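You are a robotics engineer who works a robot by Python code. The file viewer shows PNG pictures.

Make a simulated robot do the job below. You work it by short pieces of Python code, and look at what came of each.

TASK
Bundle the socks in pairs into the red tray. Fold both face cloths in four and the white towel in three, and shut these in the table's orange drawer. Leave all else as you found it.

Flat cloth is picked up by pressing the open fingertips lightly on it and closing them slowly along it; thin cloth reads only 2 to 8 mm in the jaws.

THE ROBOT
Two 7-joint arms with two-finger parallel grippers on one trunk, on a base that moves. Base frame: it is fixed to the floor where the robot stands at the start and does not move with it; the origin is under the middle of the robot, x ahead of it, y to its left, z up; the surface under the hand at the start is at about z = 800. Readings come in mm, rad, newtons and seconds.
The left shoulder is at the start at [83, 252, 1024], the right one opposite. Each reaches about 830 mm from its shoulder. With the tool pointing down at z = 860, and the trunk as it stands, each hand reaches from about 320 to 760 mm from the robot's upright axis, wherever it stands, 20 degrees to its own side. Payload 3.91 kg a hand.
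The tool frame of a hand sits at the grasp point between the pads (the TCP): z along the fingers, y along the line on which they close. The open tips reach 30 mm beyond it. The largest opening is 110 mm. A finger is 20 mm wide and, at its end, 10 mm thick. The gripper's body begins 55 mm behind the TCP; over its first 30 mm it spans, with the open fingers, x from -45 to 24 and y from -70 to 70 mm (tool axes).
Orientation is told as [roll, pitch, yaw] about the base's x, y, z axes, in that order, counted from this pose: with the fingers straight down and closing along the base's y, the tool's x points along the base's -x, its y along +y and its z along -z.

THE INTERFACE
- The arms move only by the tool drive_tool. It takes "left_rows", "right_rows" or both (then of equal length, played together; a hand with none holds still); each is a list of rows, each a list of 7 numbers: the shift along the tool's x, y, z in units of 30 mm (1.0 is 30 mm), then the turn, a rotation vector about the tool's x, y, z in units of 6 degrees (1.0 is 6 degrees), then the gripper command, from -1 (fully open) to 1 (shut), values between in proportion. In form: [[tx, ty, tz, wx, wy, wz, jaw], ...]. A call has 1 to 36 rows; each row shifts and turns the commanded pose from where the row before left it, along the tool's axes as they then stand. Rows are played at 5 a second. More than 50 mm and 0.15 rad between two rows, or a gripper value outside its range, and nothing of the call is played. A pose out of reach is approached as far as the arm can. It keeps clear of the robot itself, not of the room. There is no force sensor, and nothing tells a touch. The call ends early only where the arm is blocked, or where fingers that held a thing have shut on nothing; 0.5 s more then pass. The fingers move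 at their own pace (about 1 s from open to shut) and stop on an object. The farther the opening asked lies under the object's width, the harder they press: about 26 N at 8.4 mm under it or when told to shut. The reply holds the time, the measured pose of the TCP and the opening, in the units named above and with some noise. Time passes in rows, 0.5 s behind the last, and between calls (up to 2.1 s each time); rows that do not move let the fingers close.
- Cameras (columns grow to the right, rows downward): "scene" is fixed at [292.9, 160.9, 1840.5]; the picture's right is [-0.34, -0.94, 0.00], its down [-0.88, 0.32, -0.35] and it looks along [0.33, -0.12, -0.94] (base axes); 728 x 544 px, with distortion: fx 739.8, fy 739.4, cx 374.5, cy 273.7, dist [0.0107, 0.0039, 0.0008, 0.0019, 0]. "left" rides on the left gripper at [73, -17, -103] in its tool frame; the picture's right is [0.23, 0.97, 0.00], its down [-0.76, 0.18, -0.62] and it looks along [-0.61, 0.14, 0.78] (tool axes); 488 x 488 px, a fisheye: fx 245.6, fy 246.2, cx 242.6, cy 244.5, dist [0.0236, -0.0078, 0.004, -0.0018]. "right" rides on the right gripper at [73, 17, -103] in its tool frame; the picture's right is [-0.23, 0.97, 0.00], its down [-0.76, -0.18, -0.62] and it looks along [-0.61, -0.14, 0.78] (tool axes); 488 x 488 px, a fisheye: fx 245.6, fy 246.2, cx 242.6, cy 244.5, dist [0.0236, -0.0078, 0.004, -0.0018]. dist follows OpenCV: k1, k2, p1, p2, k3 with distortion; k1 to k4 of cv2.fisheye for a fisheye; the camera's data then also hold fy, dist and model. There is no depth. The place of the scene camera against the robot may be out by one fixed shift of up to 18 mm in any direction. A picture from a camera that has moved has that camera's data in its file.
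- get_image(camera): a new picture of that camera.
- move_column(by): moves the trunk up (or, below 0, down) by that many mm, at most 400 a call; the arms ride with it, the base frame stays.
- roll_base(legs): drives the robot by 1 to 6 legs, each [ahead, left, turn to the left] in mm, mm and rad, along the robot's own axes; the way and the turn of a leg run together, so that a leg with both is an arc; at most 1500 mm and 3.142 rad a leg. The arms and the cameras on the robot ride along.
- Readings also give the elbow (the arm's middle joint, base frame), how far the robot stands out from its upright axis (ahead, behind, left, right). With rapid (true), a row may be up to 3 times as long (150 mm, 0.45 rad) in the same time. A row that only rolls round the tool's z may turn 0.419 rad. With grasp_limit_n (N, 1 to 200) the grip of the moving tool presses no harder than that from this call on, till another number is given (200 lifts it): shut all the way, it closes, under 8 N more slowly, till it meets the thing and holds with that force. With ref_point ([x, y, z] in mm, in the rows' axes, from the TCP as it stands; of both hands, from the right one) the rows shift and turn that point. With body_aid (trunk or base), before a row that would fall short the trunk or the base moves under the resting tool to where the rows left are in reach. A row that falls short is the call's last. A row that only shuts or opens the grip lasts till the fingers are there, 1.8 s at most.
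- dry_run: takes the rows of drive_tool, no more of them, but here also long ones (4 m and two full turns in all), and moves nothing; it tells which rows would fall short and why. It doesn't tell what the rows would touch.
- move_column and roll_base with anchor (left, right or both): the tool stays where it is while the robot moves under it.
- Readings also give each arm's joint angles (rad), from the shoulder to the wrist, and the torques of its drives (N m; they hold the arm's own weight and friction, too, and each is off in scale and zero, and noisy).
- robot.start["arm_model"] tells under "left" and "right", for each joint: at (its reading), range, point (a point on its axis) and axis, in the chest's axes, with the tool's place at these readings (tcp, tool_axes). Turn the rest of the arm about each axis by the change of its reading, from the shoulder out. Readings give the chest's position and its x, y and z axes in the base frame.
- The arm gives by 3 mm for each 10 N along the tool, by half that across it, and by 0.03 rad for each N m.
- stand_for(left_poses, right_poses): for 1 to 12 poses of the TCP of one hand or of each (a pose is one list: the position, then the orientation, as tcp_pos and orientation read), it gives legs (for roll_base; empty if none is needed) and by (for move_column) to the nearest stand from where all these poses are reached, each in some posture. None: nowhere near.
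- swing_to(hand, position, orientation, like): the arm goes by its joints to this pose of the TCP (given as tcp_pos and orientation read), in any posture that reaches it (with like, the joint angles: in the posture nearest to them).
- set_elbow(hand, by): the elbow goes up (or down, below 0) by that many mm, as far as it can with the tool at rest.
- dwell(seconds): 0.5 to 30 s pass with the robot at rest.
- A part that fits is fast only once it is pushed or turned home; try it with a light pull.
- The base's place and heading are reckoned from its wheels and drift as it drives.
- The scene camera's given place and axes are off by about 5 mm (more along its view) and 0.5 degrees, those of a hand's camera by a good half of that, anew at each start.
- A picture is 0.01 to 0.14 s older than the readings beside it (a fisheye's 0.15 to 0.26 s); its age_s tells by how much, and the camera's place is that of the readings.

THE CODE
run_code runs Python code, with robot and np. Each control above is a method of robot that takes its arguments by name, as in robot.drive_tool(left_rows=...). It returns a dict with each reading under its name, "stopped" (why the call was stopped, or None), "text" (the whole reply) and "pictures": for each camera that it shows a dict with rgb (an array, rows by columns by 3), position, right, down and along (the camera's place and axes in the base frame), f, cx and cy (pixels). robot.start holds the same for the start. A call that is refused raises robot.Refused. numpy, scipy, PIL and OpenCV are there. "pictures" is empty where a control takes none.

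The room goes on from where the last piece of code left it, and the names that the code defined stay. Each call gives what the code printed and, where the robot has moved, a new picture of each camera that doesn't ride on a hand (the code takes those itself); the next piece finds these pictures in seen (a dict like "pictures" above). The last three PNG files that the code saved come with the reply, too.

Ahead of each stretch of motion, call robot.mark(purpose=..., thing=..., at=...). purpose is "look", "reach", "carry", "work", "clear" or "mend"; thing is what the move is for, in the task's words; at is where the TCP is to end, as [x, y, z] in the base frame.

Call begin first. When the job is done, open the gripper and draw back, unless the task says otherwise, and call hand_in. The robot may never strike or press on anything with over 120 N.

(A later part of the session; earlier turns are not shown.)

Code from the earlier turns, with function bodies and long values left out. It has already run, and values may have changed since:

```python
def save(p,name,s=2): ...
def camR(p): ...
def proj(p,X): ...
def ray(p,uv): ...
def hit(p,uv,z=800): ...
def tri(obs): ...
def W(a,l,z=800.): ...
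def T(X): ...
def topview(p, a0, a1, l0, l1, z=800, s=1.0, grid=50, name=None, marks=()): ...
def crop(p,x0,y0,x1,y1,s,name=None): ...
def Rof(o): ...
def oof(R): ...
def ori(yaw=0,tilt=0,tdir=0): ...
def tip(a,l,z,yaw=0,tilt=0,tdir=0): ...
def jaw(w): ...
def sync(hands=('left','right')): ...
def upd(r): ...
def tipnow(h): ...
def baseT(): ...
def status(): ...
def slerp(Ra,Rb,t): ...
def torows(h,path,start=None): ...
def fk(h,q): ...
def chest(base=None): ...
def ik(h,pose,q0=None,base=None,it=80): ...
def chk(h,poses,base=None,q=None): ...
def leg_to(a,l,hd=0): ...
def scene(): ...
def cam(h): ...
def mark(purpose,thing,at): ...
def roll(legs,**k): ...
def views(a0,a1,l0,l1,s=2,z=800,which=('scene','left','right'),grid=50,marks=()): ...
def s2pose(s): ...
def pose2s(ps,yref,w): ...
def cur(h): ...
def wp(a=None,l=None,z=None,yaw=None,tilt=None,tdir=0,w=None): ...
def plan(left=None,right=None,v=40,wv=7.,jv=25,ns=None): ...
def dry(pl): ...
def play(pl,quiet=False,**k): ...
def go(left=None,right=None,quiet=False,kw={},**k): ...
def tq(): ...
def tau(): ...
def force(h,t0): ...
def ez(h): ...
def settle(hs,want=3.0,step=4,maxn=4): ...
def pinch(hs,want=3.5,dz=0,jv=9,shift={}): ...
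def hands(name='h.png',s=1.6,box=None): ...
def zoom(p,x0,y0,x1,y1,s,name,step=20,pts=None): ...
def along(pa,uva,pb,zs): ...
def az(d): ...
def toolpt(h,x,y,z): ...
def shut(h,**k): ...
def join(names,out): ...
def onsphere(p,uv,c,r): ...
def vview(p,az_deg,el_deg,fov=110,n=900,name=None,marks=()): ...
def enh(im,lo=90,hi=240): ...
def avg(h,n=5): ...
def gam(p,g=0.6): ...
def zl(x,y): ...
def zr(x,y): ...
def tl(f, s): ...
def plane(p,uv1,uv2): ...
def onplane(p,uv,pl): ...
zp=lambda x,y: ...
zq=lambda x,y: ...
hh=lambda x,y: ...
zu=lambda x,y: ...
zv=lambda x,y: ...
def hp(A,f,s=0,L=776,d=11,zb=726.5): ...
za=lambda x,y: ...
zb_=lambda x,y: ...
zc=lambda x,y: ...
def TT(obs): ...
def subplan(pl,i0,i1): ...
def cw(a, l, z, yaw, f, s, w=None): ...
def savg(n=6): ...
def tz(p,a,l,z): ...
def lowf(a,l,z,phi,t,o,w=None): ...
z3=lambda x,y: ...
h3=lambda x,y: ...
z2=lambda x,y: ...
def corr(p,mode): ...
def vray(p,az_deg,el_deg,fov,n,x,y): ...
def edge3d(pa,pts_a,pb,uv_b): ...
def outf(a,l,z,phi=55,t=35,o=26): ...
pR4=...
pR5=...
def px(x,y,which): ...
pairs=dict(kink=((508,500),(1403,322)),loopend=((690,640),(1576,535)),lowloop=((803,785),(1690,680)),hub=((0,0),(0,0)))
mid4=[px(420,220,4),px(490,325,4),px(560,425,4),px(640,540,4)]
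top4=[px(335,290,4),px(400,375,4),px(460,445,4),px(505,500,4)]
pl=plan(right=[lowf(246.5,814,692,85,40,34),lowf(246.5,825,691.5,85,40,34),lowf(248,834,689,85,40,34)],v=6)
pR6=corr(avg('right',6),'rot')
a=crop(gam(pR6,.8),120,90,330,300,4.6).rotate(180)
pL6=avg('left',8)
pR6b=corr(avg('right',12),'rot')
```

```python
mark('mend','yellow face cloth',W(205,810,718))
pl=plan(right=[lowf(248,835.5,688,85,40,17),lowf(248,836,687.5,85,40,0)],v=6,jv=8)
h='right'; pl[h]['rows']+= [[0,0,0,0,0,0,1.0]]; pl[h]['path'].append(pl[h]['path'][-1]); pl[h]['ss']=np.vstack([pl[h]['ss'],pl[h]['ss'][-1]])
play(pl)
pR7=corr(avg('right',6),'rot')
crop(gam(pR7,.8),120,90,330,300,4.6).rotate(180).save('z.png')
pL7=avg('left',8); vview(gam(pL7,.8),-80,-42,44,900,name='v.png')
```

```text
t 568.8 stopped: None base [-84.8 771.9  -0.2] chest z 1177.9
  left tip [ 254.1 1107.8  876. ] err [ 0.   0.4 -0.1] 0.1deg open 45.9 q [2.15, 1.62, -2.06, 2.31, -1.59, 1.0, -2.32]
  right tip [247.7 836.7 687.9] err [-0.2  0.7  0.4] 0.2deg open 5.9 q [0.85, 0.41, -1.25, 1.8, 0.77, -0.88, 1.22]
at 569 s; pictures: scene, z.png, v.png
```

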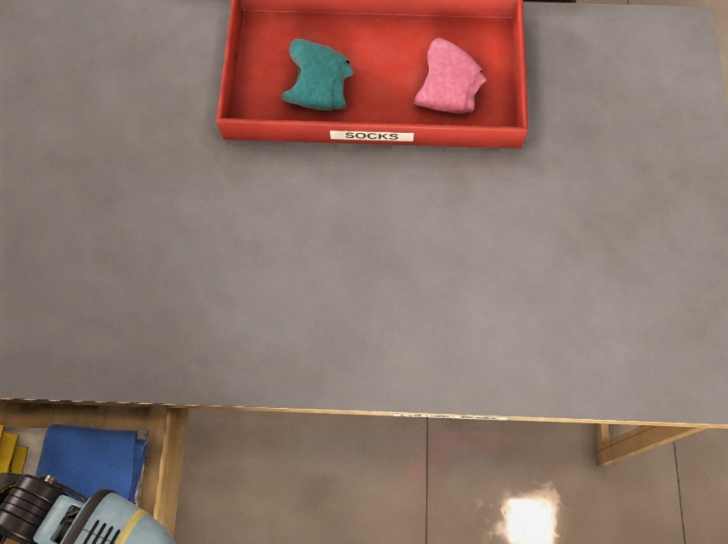

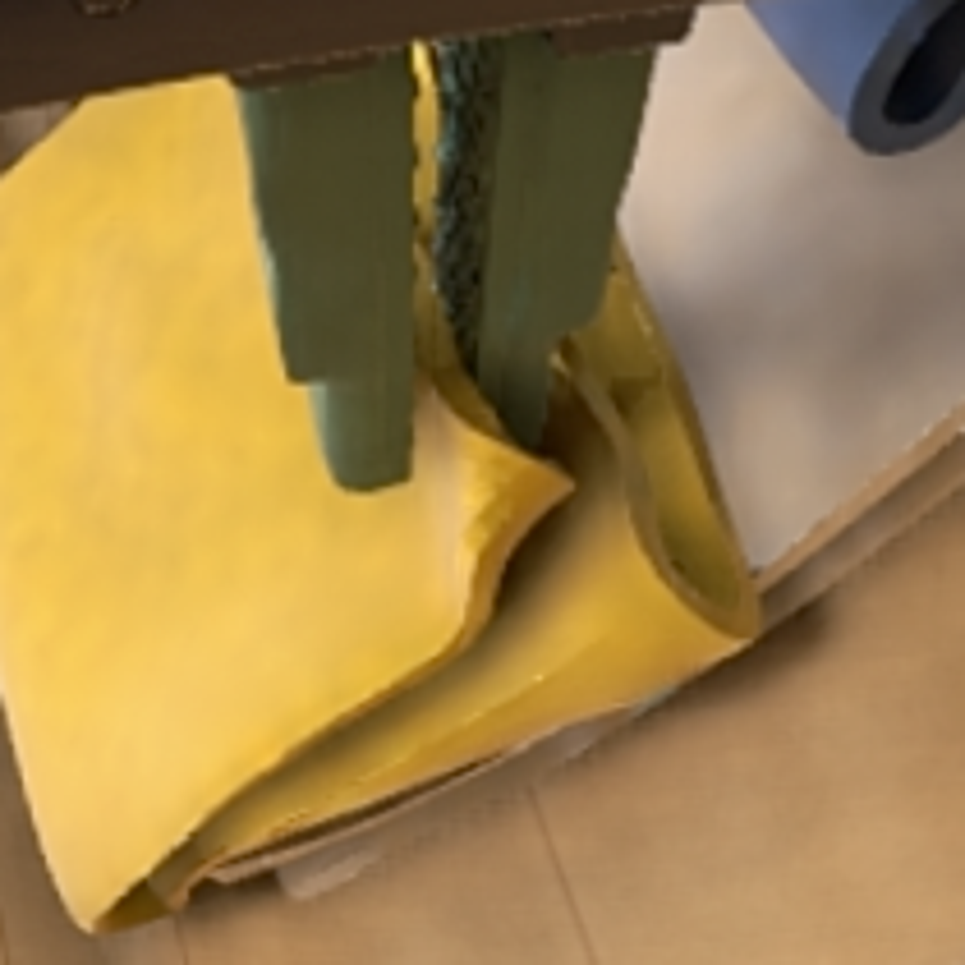

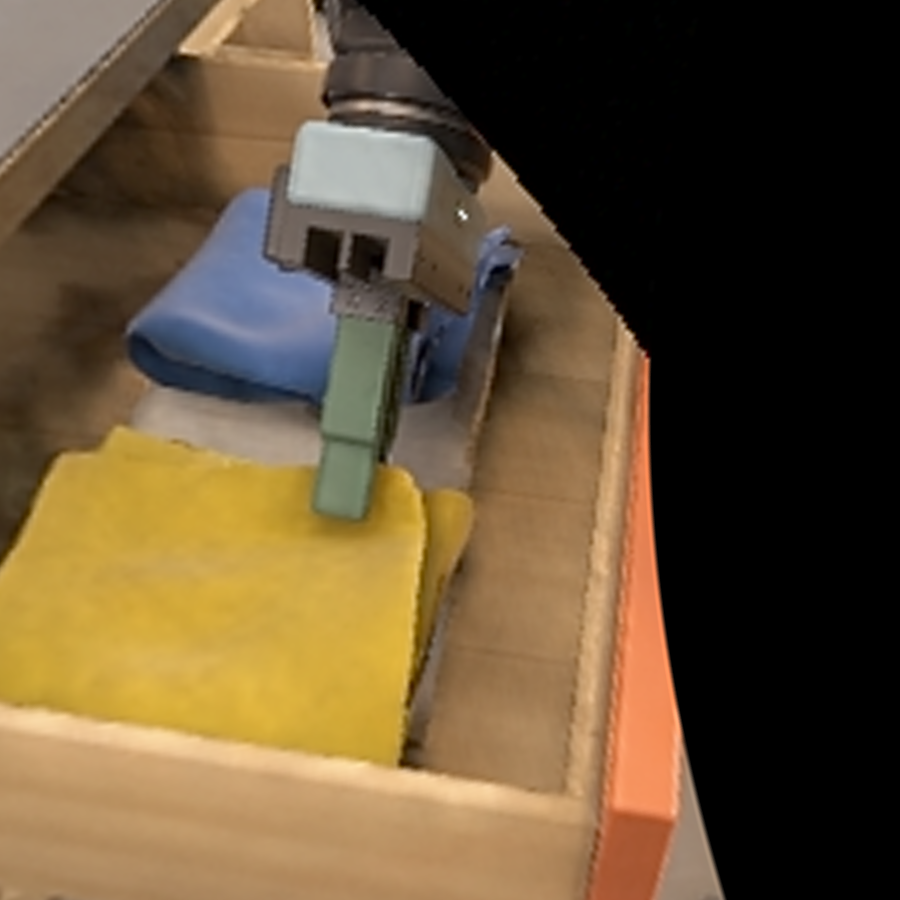

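```python
pl=plan(right=[lowf(243,828,696,85,40,0),lowf(228,816,700,85,40,0),lowf(216,808,699,85,40,0)],v=7)
r=dry(pl); print(r['text'][:300])
if 'every row' in r['text']:
    play(pl)
    pR8=corr(avg('right',6),'rot')
    crop(gam(pR8,.8),100,70,360,300,4.2).rotate(180).save('z.png')
    pL8=avg('left',8); vview(gam(pL8,.8),-80,-42,44,900,name='v.png')
    s8=savg(); zoom(gam(s8,0.8),0,400,160,544,6,'c.png',10)
```

```text
dry 7 rows: every row is in reach
every row is in reach
t 570.7 stopped: None base [-84.8 771.9  -0.2] chest z 1178.4
  left tip [ 254.3 1107.9  876. ] err [ 0.2  0.5 -0.1] 0.1deg open 45.9 q [2.15, 1.62, -2.06, 2.31, -1.59, 1.0, -2.32]
  right tip [215.7 807.8 698.6] err [-0.3 -0.2 -0.4] 0.2deg open 5.9 q [0.8, 0.53, -1.26, 1.95, 0.72, -0.89, 1.28]
at 571 s; pictures: scene, z.png, v.png, c.png
```

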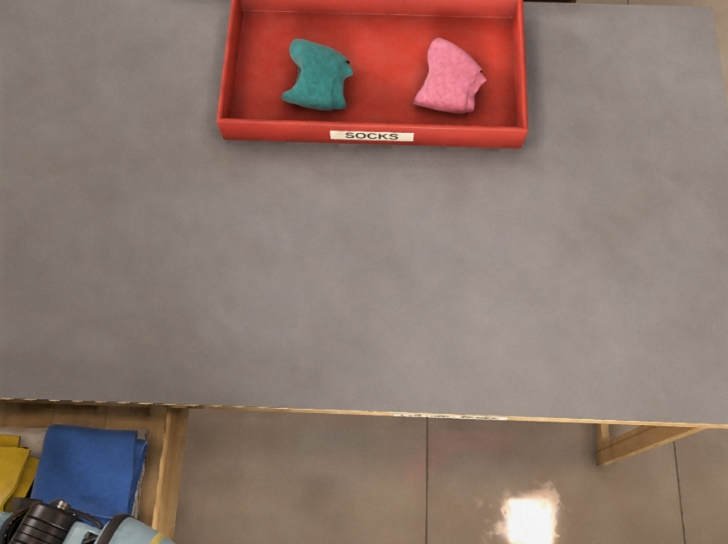

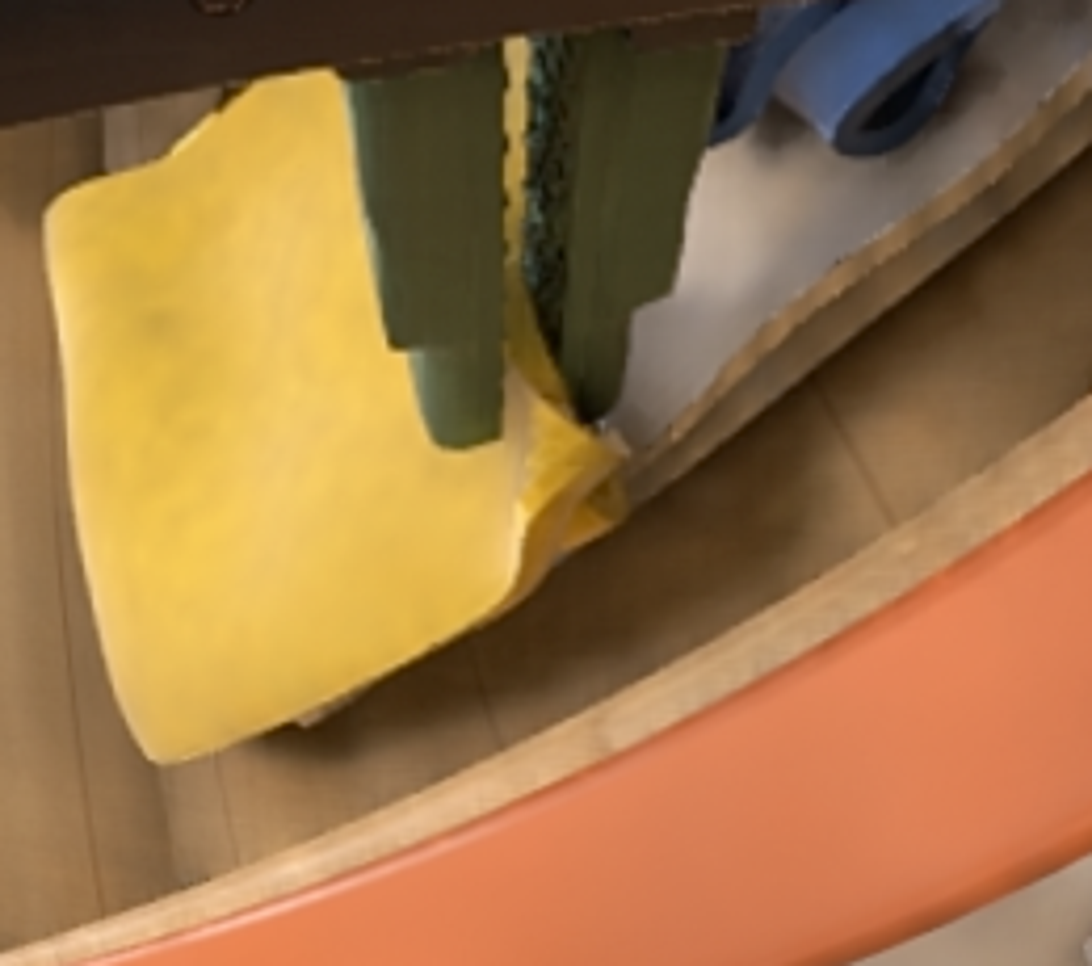

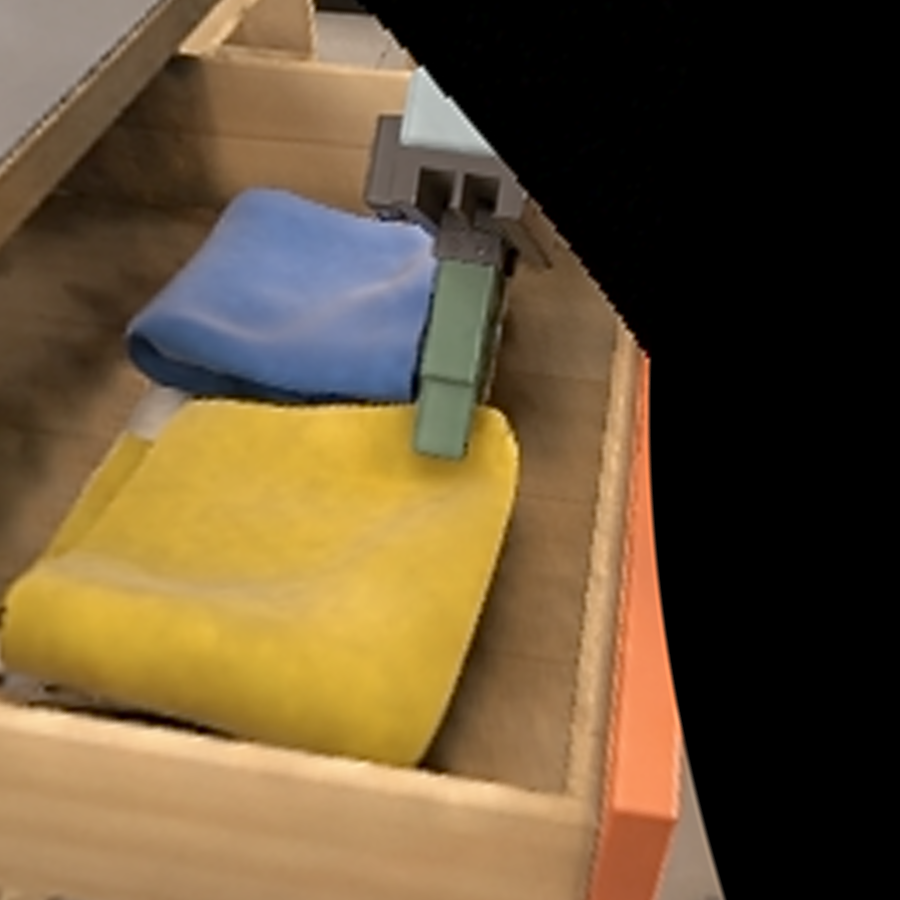

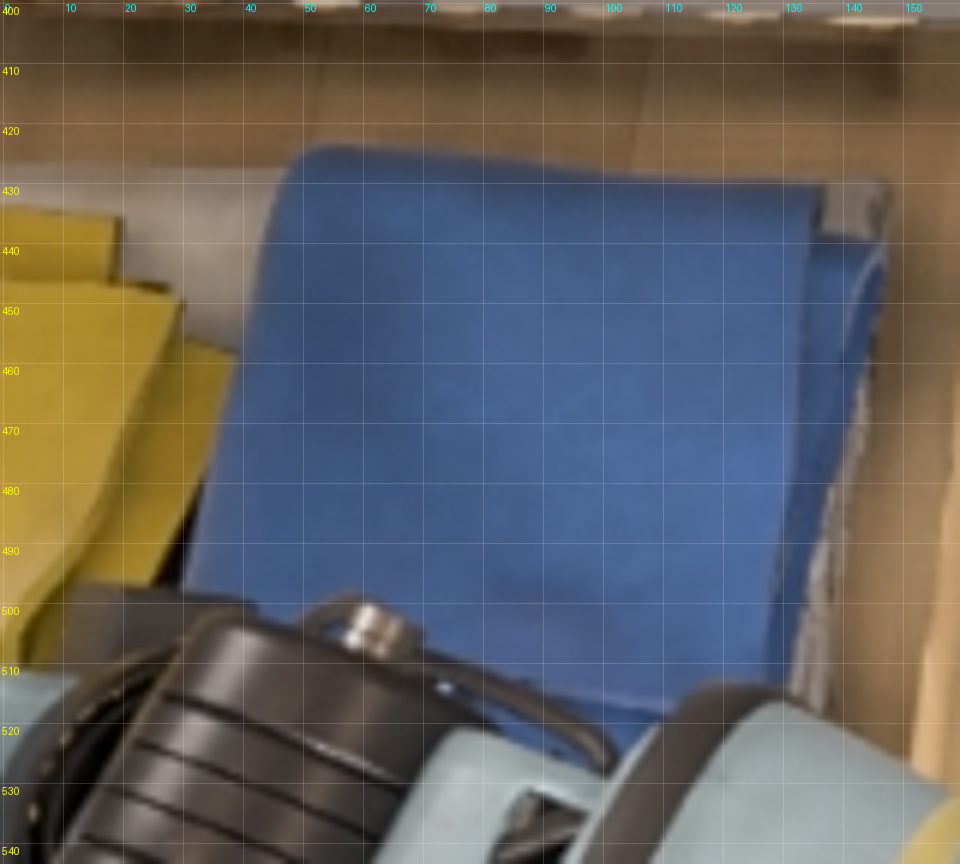

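```python
for nm,uv,z in [('third',(20,436),674),('bottom',(27,447),665),('top',(30,450),684),('second',(39,458),672)]: print(nm,T(hit(s8,uv,z)).round())
pl=plan(right=[lowf(222,812,698,85,40,0),lowf(228,815,695,85,40,0)],v=6)
play(pl)
pR9=corr(avg('right',6),'rot')
crop(gam(pR9,.8),100,70,360,300,4.2).rotate(180).save('z.png')
pL9=avg('left',8); vview(gam(pL9,.8),-80,-42,44,900,name='v.png')
s9=savg(); zoom(gam(s9,0.8),0,410,80,544,7,'c.png',10)
```

```text
third [[355. 808. 674.]]
bottom [[340. 798. 665.]]
top [[333. 784. 684.]]
second [[323. 773. 672.]]
t 571.8 stopped: None base [-84.8 771.9  -0.2] chest z 1178.4
  left tip [ 254.2 1107.8  876. ] err [ 0.1  0.5 -0.1] 0.1deg open 45.9 q [2.15, 1.62, -2.06, 2.31, -1.59, 1.0, -2.32]
  right tip [227.8 815.3 695. ] err [-0.1  0.3  0. ] 0.3deg open 5.9 q [0.82, 0.49, -1.26, 1.9, 0.75, -0.89, 1.25]
at 572 s; pictures: scene, z.png, v.png, c.png
```

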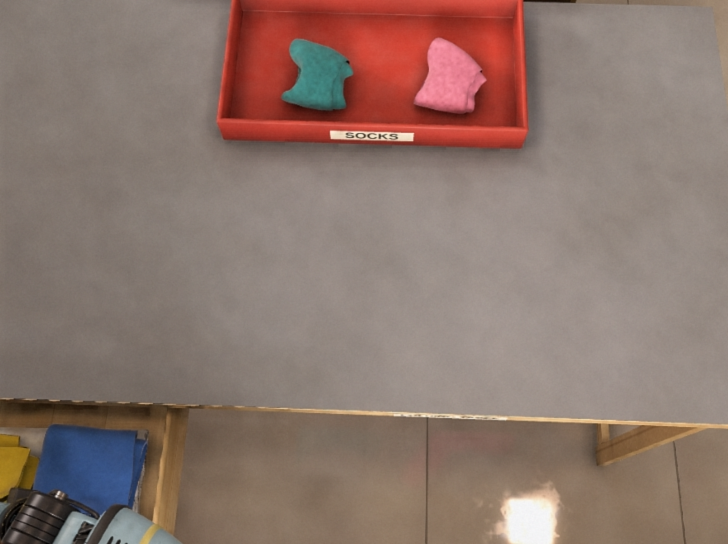

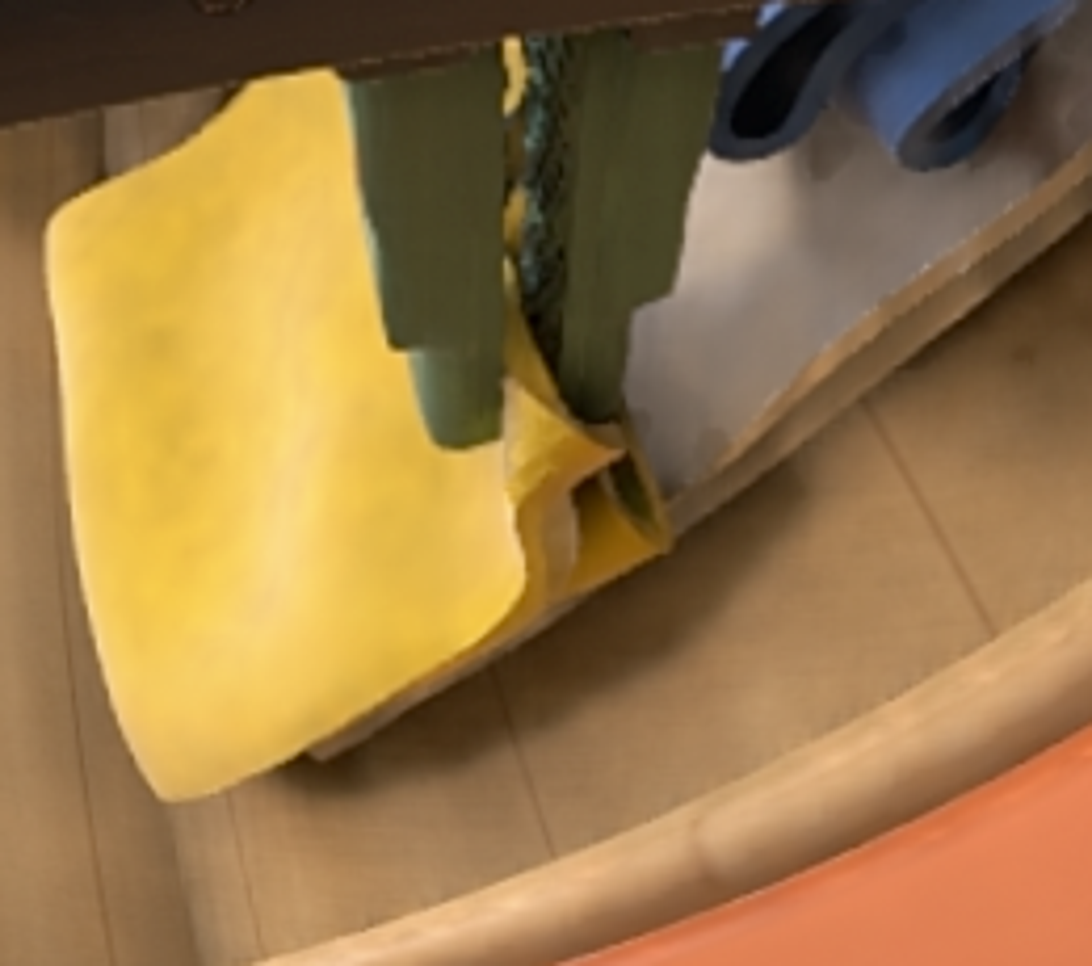

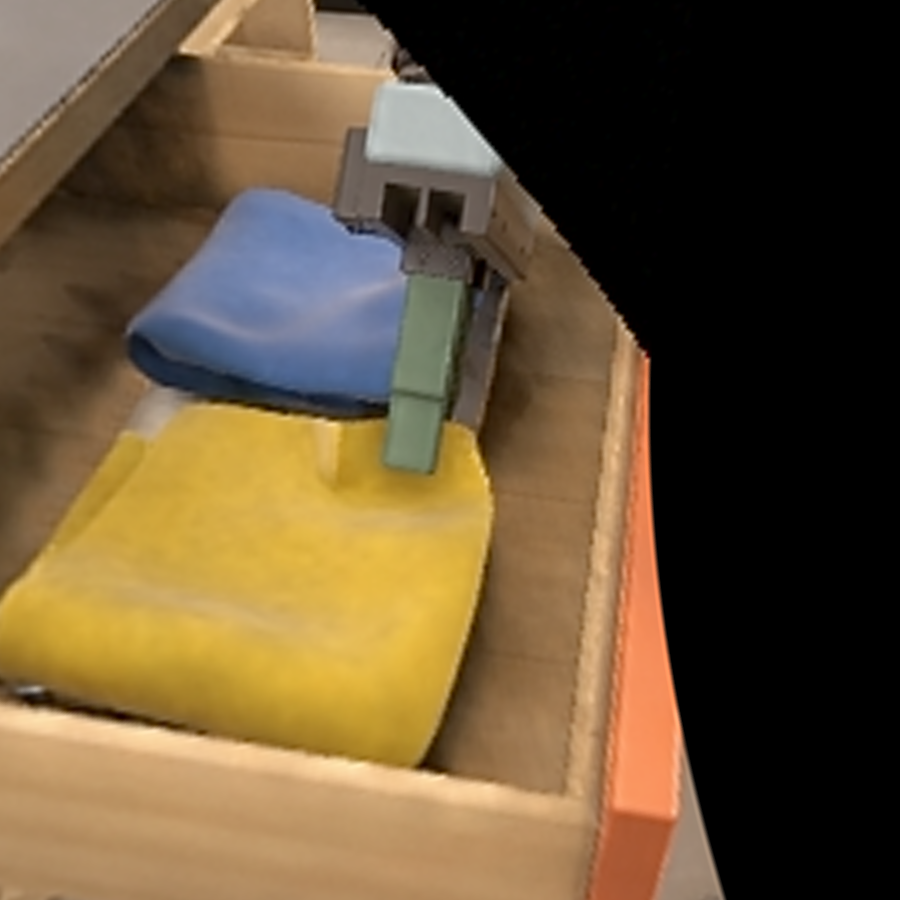

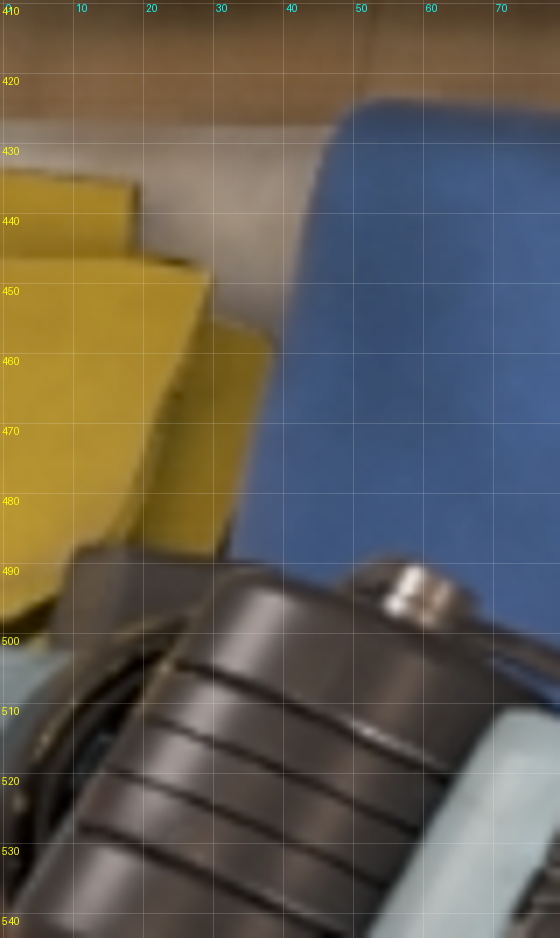

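```python
pl=plan(right=[lowf(229,822,712,88,42,0),lowf(233,828,727,92,44,0)],v=8)
r=dry(pl); print(r['text'][:300])
if 'every row' in r['text']:
    play(pl)
    pR9=corr(avg('right',6),'rot')
    crop(gam(pR9,.8),100,70,360,300,4.2).rotate(180).save('z.png')
    pL9=avg('left',8); vview(gam(pL9,.8),-80,-42,44,900,name='v.png')
    s9=savg(); zoom(gam(s9,0.8),0,410,80,544,7,'c.png',10)
```

```text
dry 5 rows: every row is in reach
every row is in reach
t 573.2 stopped: None base [-84.8 771.9  -0.2] chest z 1178.4
  left tip [ 254.3 1107.9  876. ] err [ 0.2  0.5 -0.1] 0.1deg open 45.9 q [2.15, 1.62, -2.06, 2.31, -1.59, 1.0, -2.32]
  right tip [232.6 828.3 726.9] err [-0.5  0.3 -0.1] 0.1deg open 5.7 q [0.91, 0.5, -1.27, 1.91, 0.94, -0.87, 1.1]
at 573 s; pictures: scene, z.png, v.png, c.png
```

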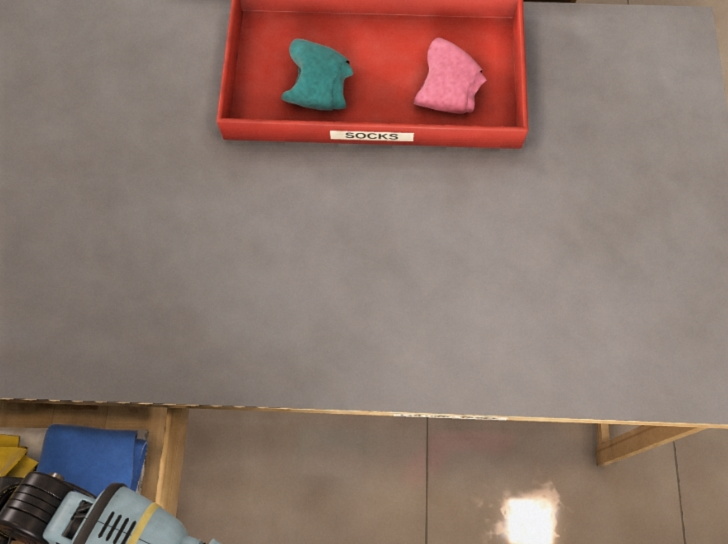

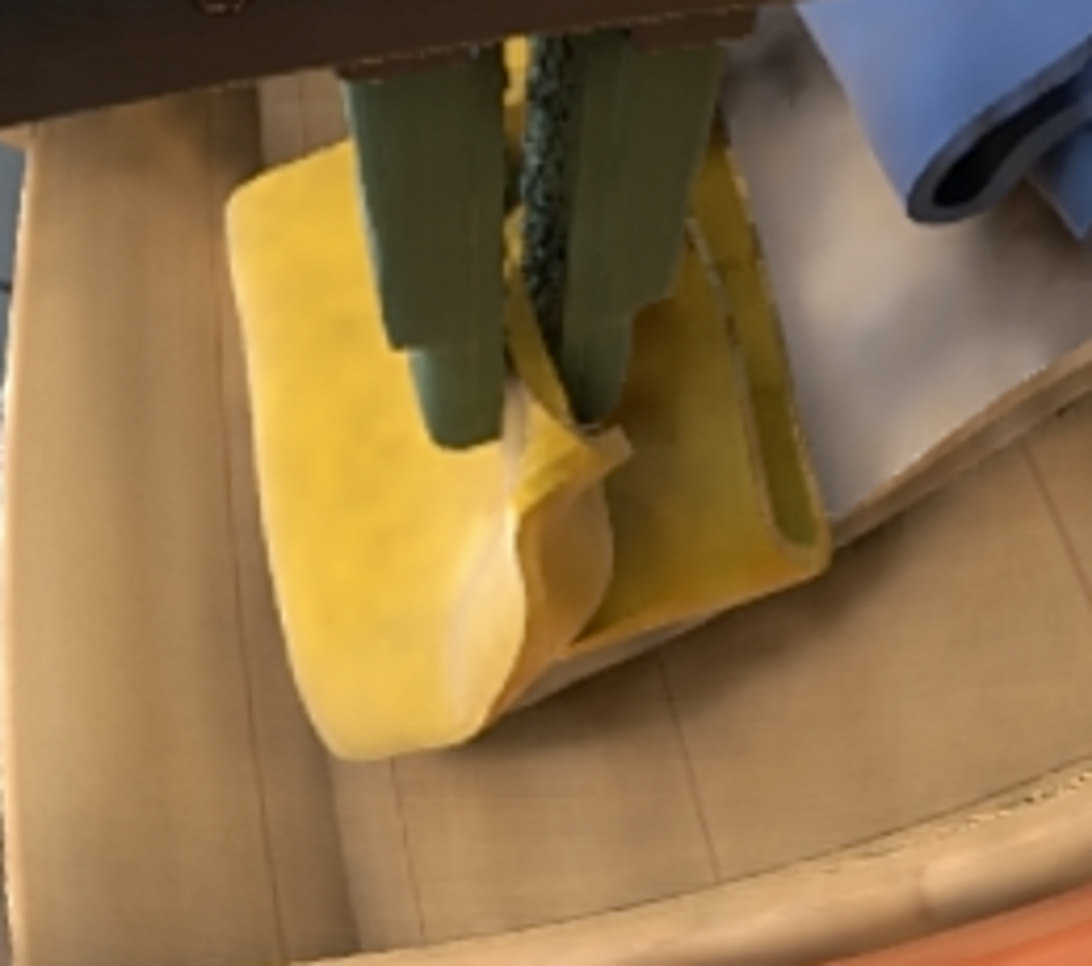

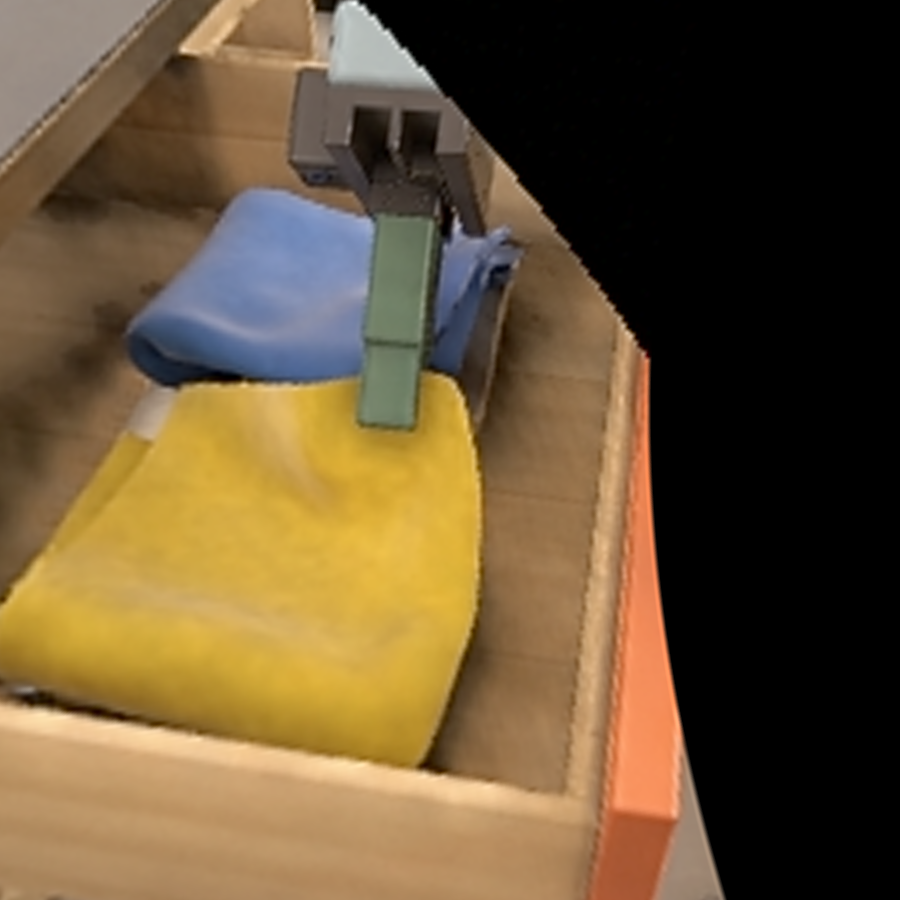

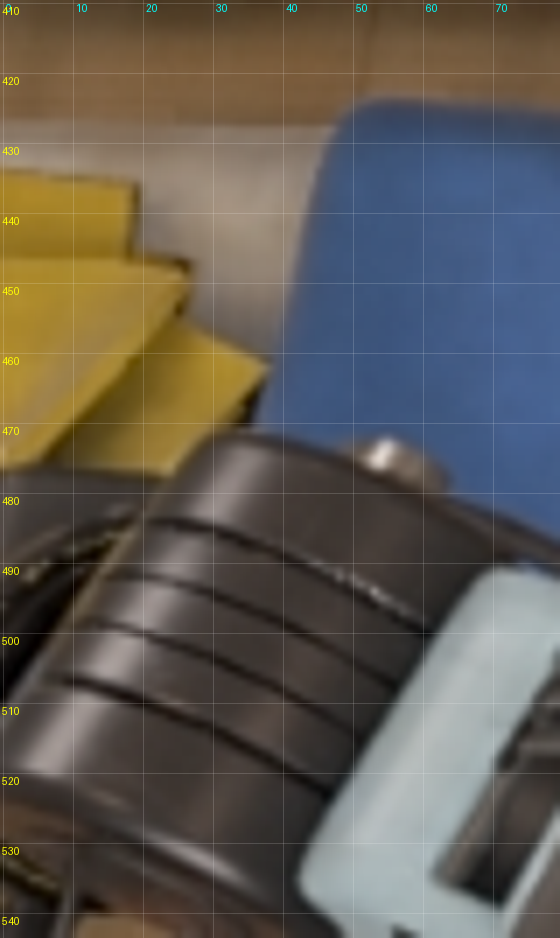

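```python
pl=plan(right=[lowf(248,836,720,92,42,0),lowf(264,844,708,92,40,0)],v=7)
r=dry(pl); print(r['text'][:300])
if 'every row' in r['text']:
    play(pl)
    pR9=corr(avg('right',6),'rot')
    crop(gam(pR9,.8),100,70,360,300,4.2).rotate(180).save('z.png')
    pL9=avg('left',8); vview(gam(pL9,.8),-80,-42,44,900,name='v.png')
    s9=savg(); zoom(gam(s9,0.8),0,410,80,544,7,'c.png',10)
```

```text
dry 6 rows: every row is in reach
every row is in reach
t 575.0 stopped: None base [-84.8 771.9  -0.2] chest z 1178.4
  left tip [ 254.3 1107.8  876. ] err [ 0.2  0.4 -0.1] 0.1deg open 45.9 q [2.15, 1.62, -2.06, 2.31, -1.59, 1.0, -2.32]
  right tip [263.7 844.  707.9] err [-0.2 -0.  -0.2] 0.3deg open 5.7 q [0.96, 0.39, -1.28, 1.75, 0.96, -0.92, 1.07]
at 575 s; pictures: scene, z.png, v.png, c.png
```

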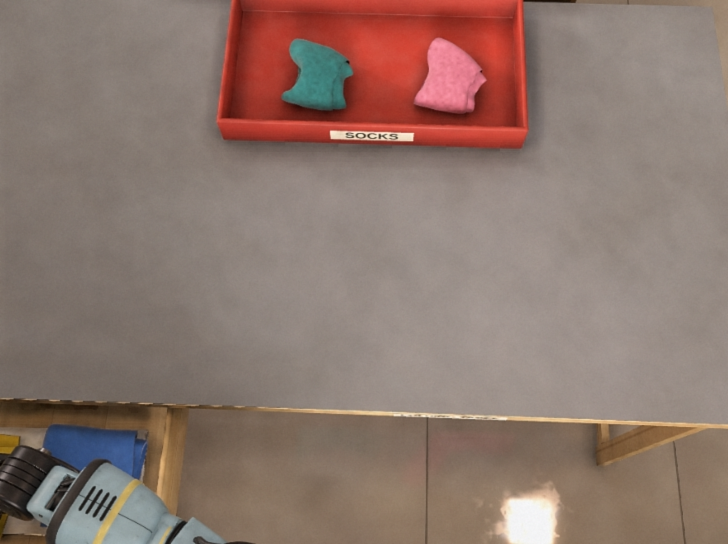

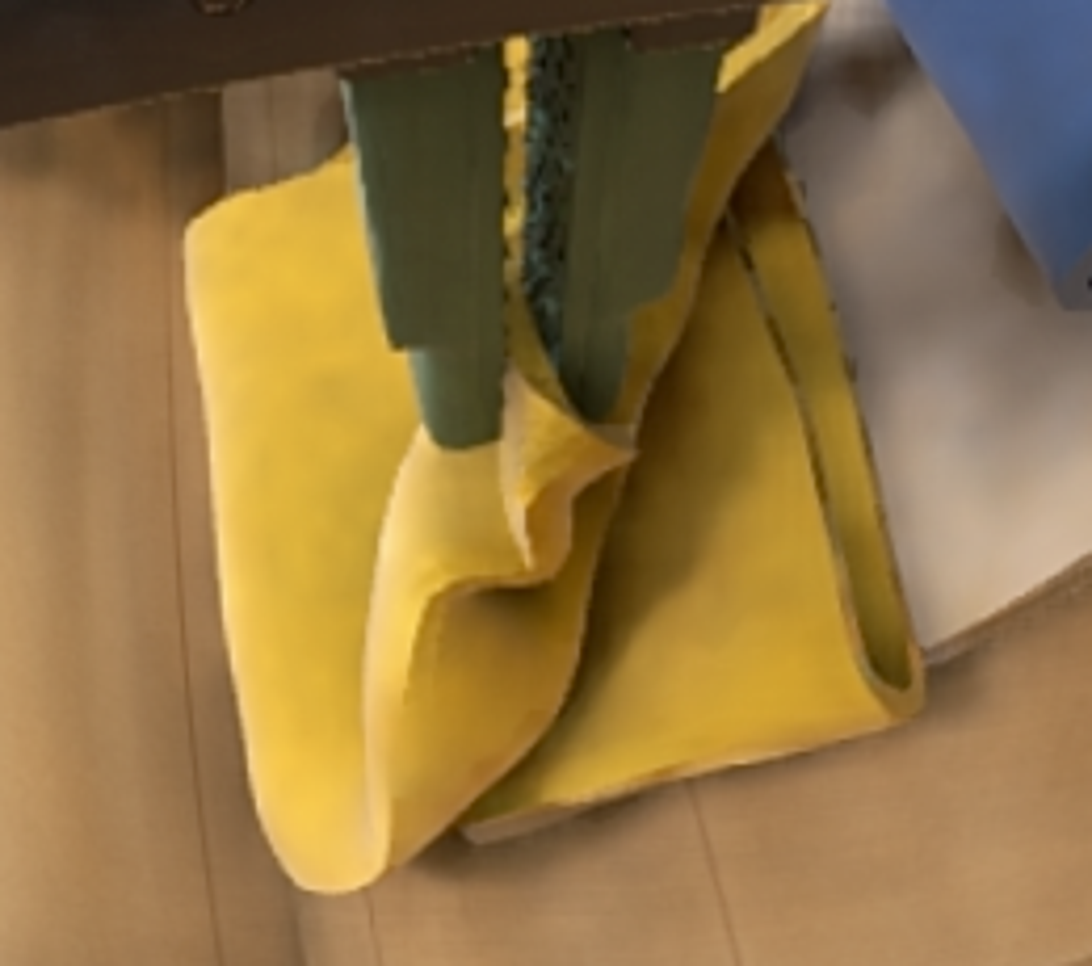

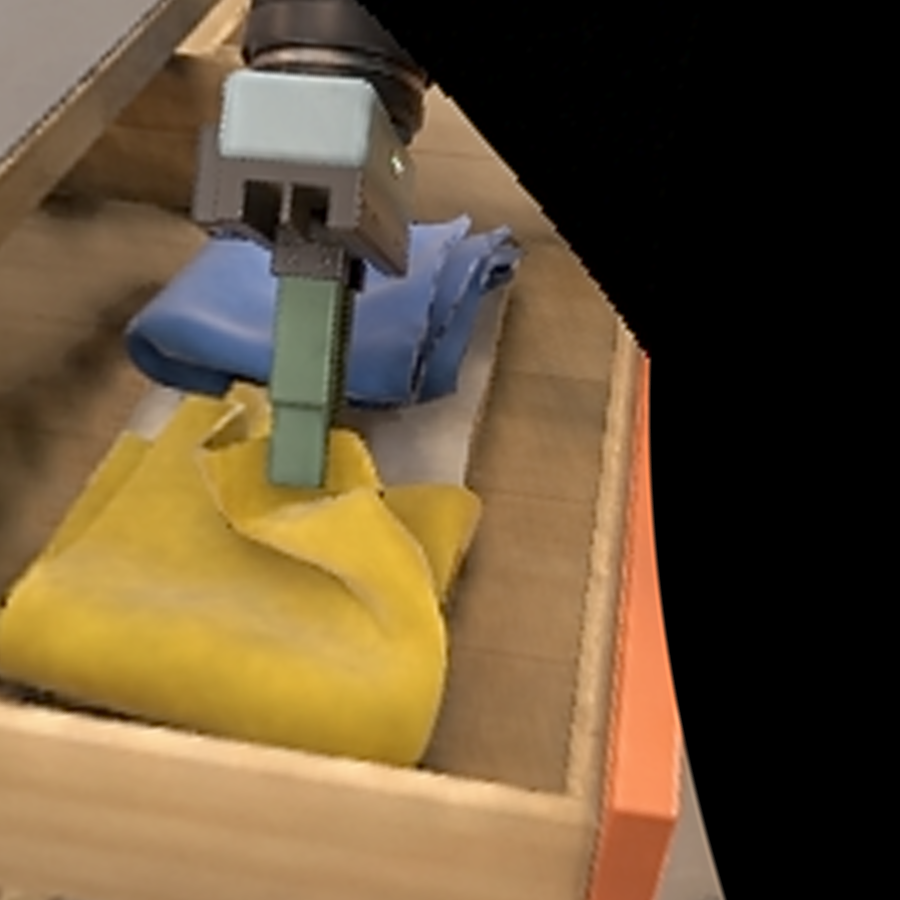

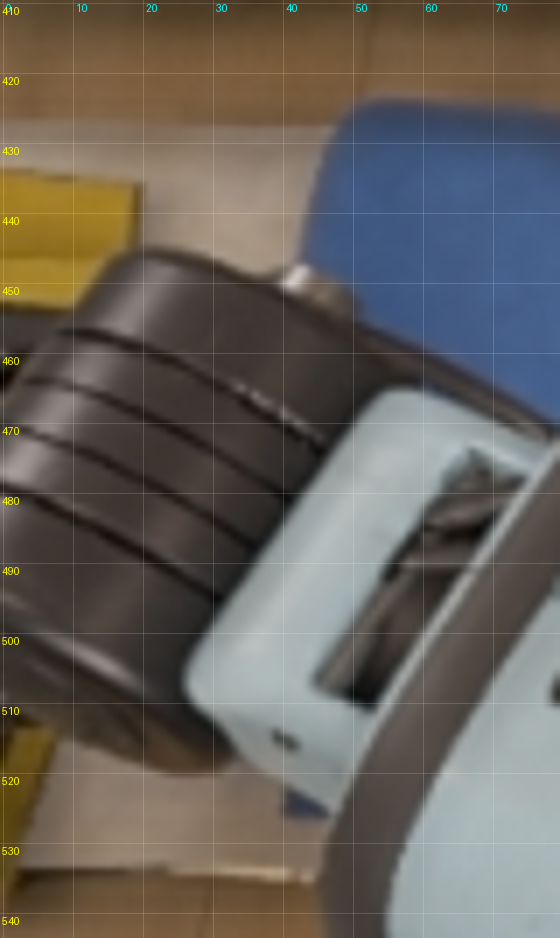

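```python
pl=plan(right=[lowf(246,834,718,90,42,0),lowf(226,818,712,86,40,0),lowf(218,810,697,85,40,0)],v=8)
r=dry(pl); print(r['text'][:300])
if 'every row' in r['text']:
    play(pl)
    pR9=corr(avg('right',6),'rot')
    crop(gam(pR9,.8),100,70,360,300,4.2).rotate(180).save('z.png')
    pL9=avg('left',8); vview(gam(pL9,.8),-80,-42,44,900,name='v.png')
    s9=savg(); zoom(gam(s9,0.8),0,410,80,544,7,'c.png',10)
```

```text
dry 9 rows: every row is in reach
every row is in reach
t 577.3 stopped: None base [-84.8 771.9  -0.2] chest z 1178.2
  left tip [ 254.2 1107.8  876. ] err [ 0.1  0.5 -0.1] 0.1deg open 45.9 q [2.15, 1.62, -2.06, 2.31, -1.59, 1.0, -2.32]
  right tip [217.8 809.8 697.3] err [-0.1 -0.3  0.2] 0.4deg open 5.4 q [0.81, 0.52, -1.27, 1.94, 0.72, -0.88, 1.27]
at 577 s; pictures: scene, z.png, v.png, c.png
```

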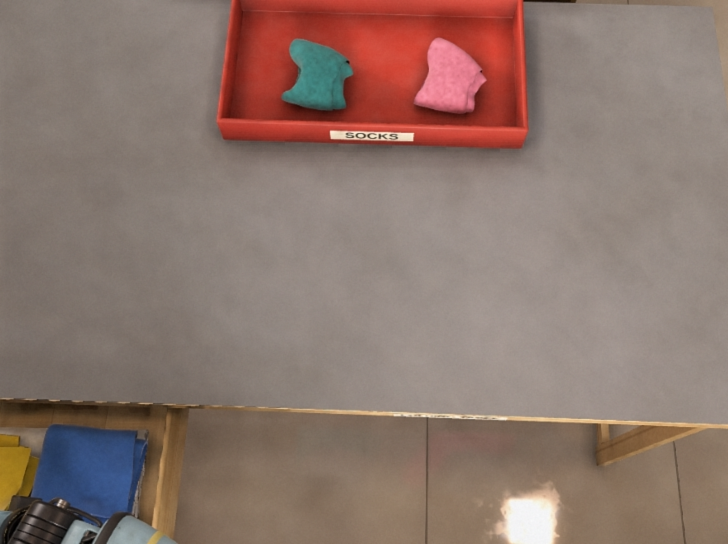

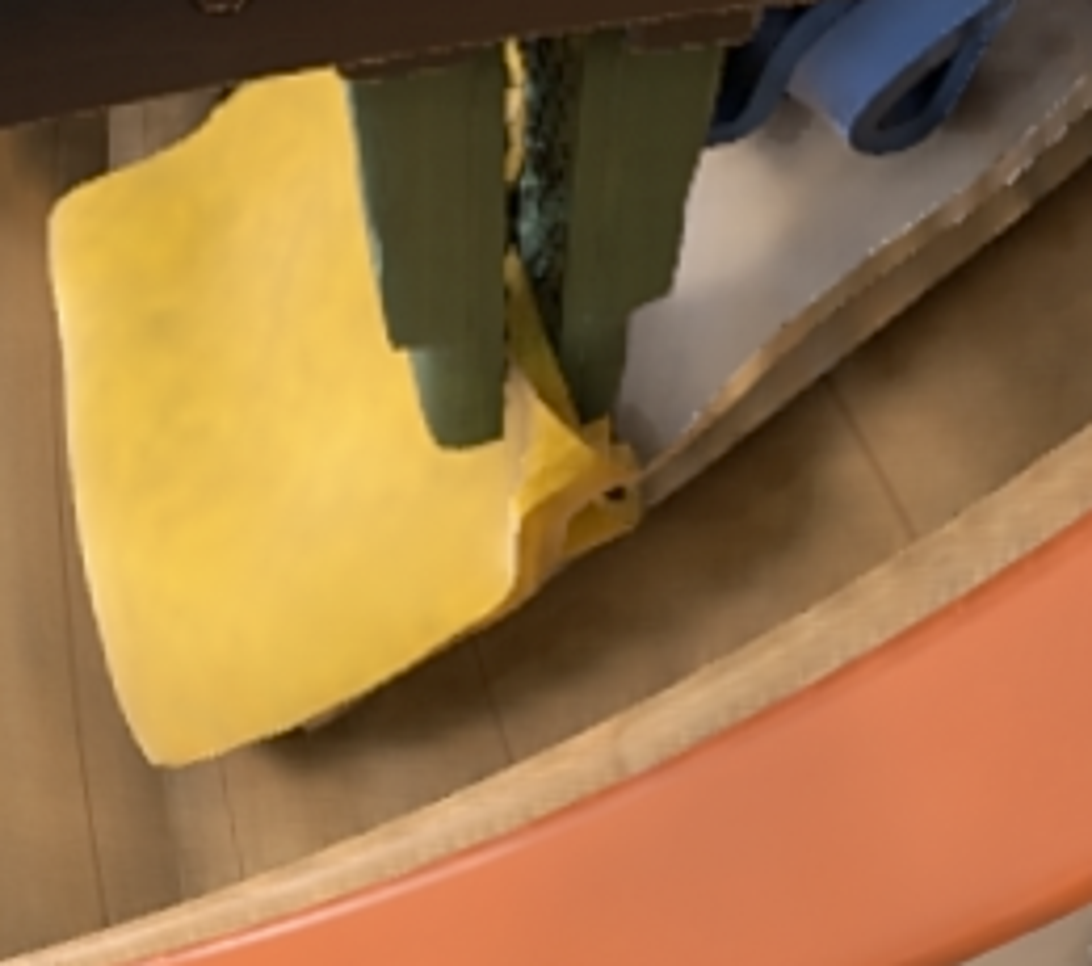

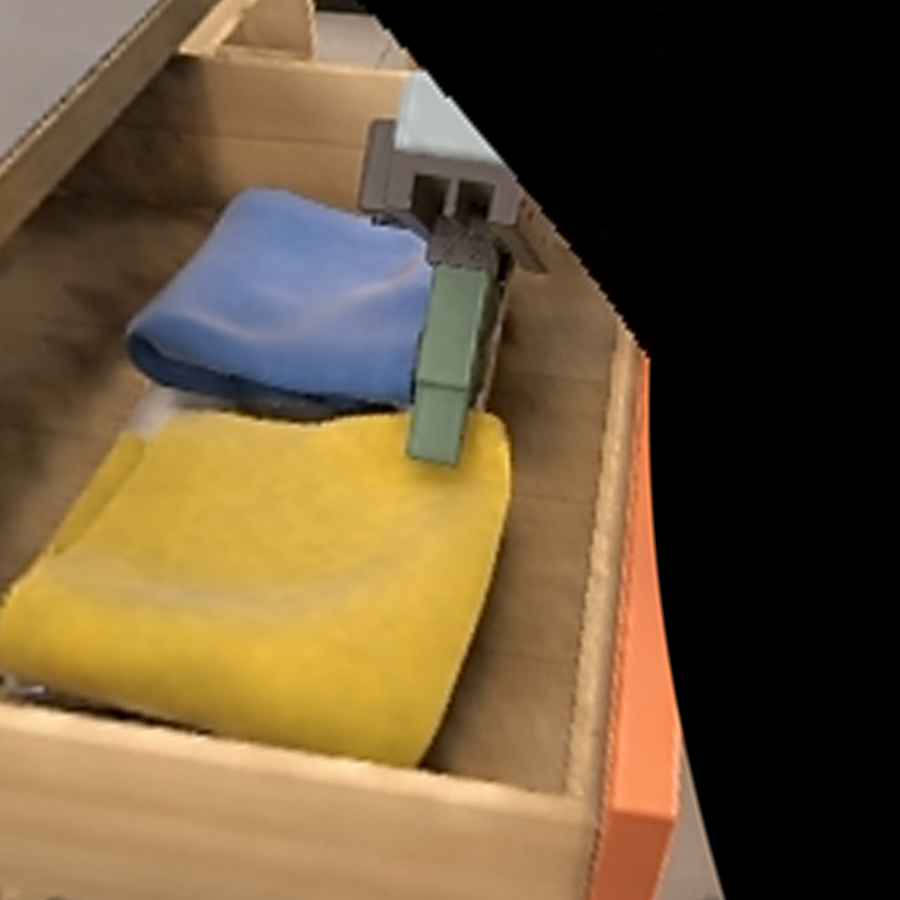

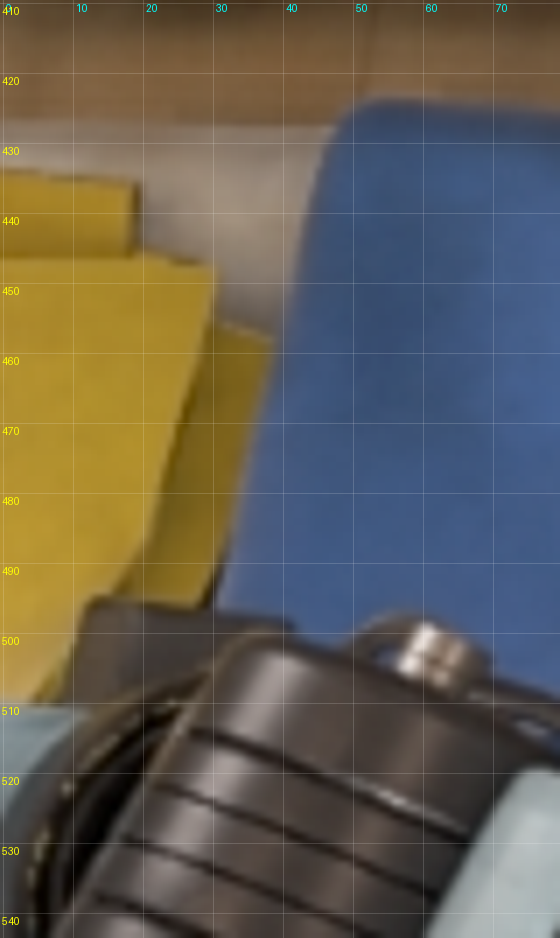

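```python
mark('clear','yellow face cloth',W(290,745,790))
pl=plan(right=[lowf(218,808,696,85,40,18),lowf(219,793,701,85,40,28),lowf(245,770,730,75,36,34),wp(305,765,770,-30,28,60,40)],v=[7,7,18,24],jv=10)
r=dry(pl); print(r['text'][:300])
if 'every row' in r['text']:
    play(pl)
    pRa=corr(avg('right',6),'rot'); print(T(np.array(pRa['position'])))
    topview(gam(pRa,.8),170,420,600,980,z=678,s=3.2,name='tv.png',grid=20);
    pLa=avg('left',8); vview(gam(pLa,.8),-80,-42,44,900,name='v.png')
    sa=savg(); zoom(gam(sa,0.8),0,410,80,544,7,'c.png',10)
```

```text
dry 9 rows: every row is in reach
every row is in reach
t 579.6 stopped: None base [-84.8 771.9  -0.2] chest z 1178.5
  left tip [ 254.1 1107.8  875.9] err [ 0.   0.4 -0.2] 0.1deg open 45.9 q [2.15, 1.62, -2.07, 2.31, -1.59, 1.0, -2.32]
  right tip [304.5 765.1 769.7] err [-0.5  0.  -0.4] 0.2deg open 39.7 q [0.92, 0.46, -1.09, 2.06, 0.6, -1.35, 1.75]
[216.5 760.2 893.8]
at 580 s; pictures: scene, tv.png, v.png, c.png
```

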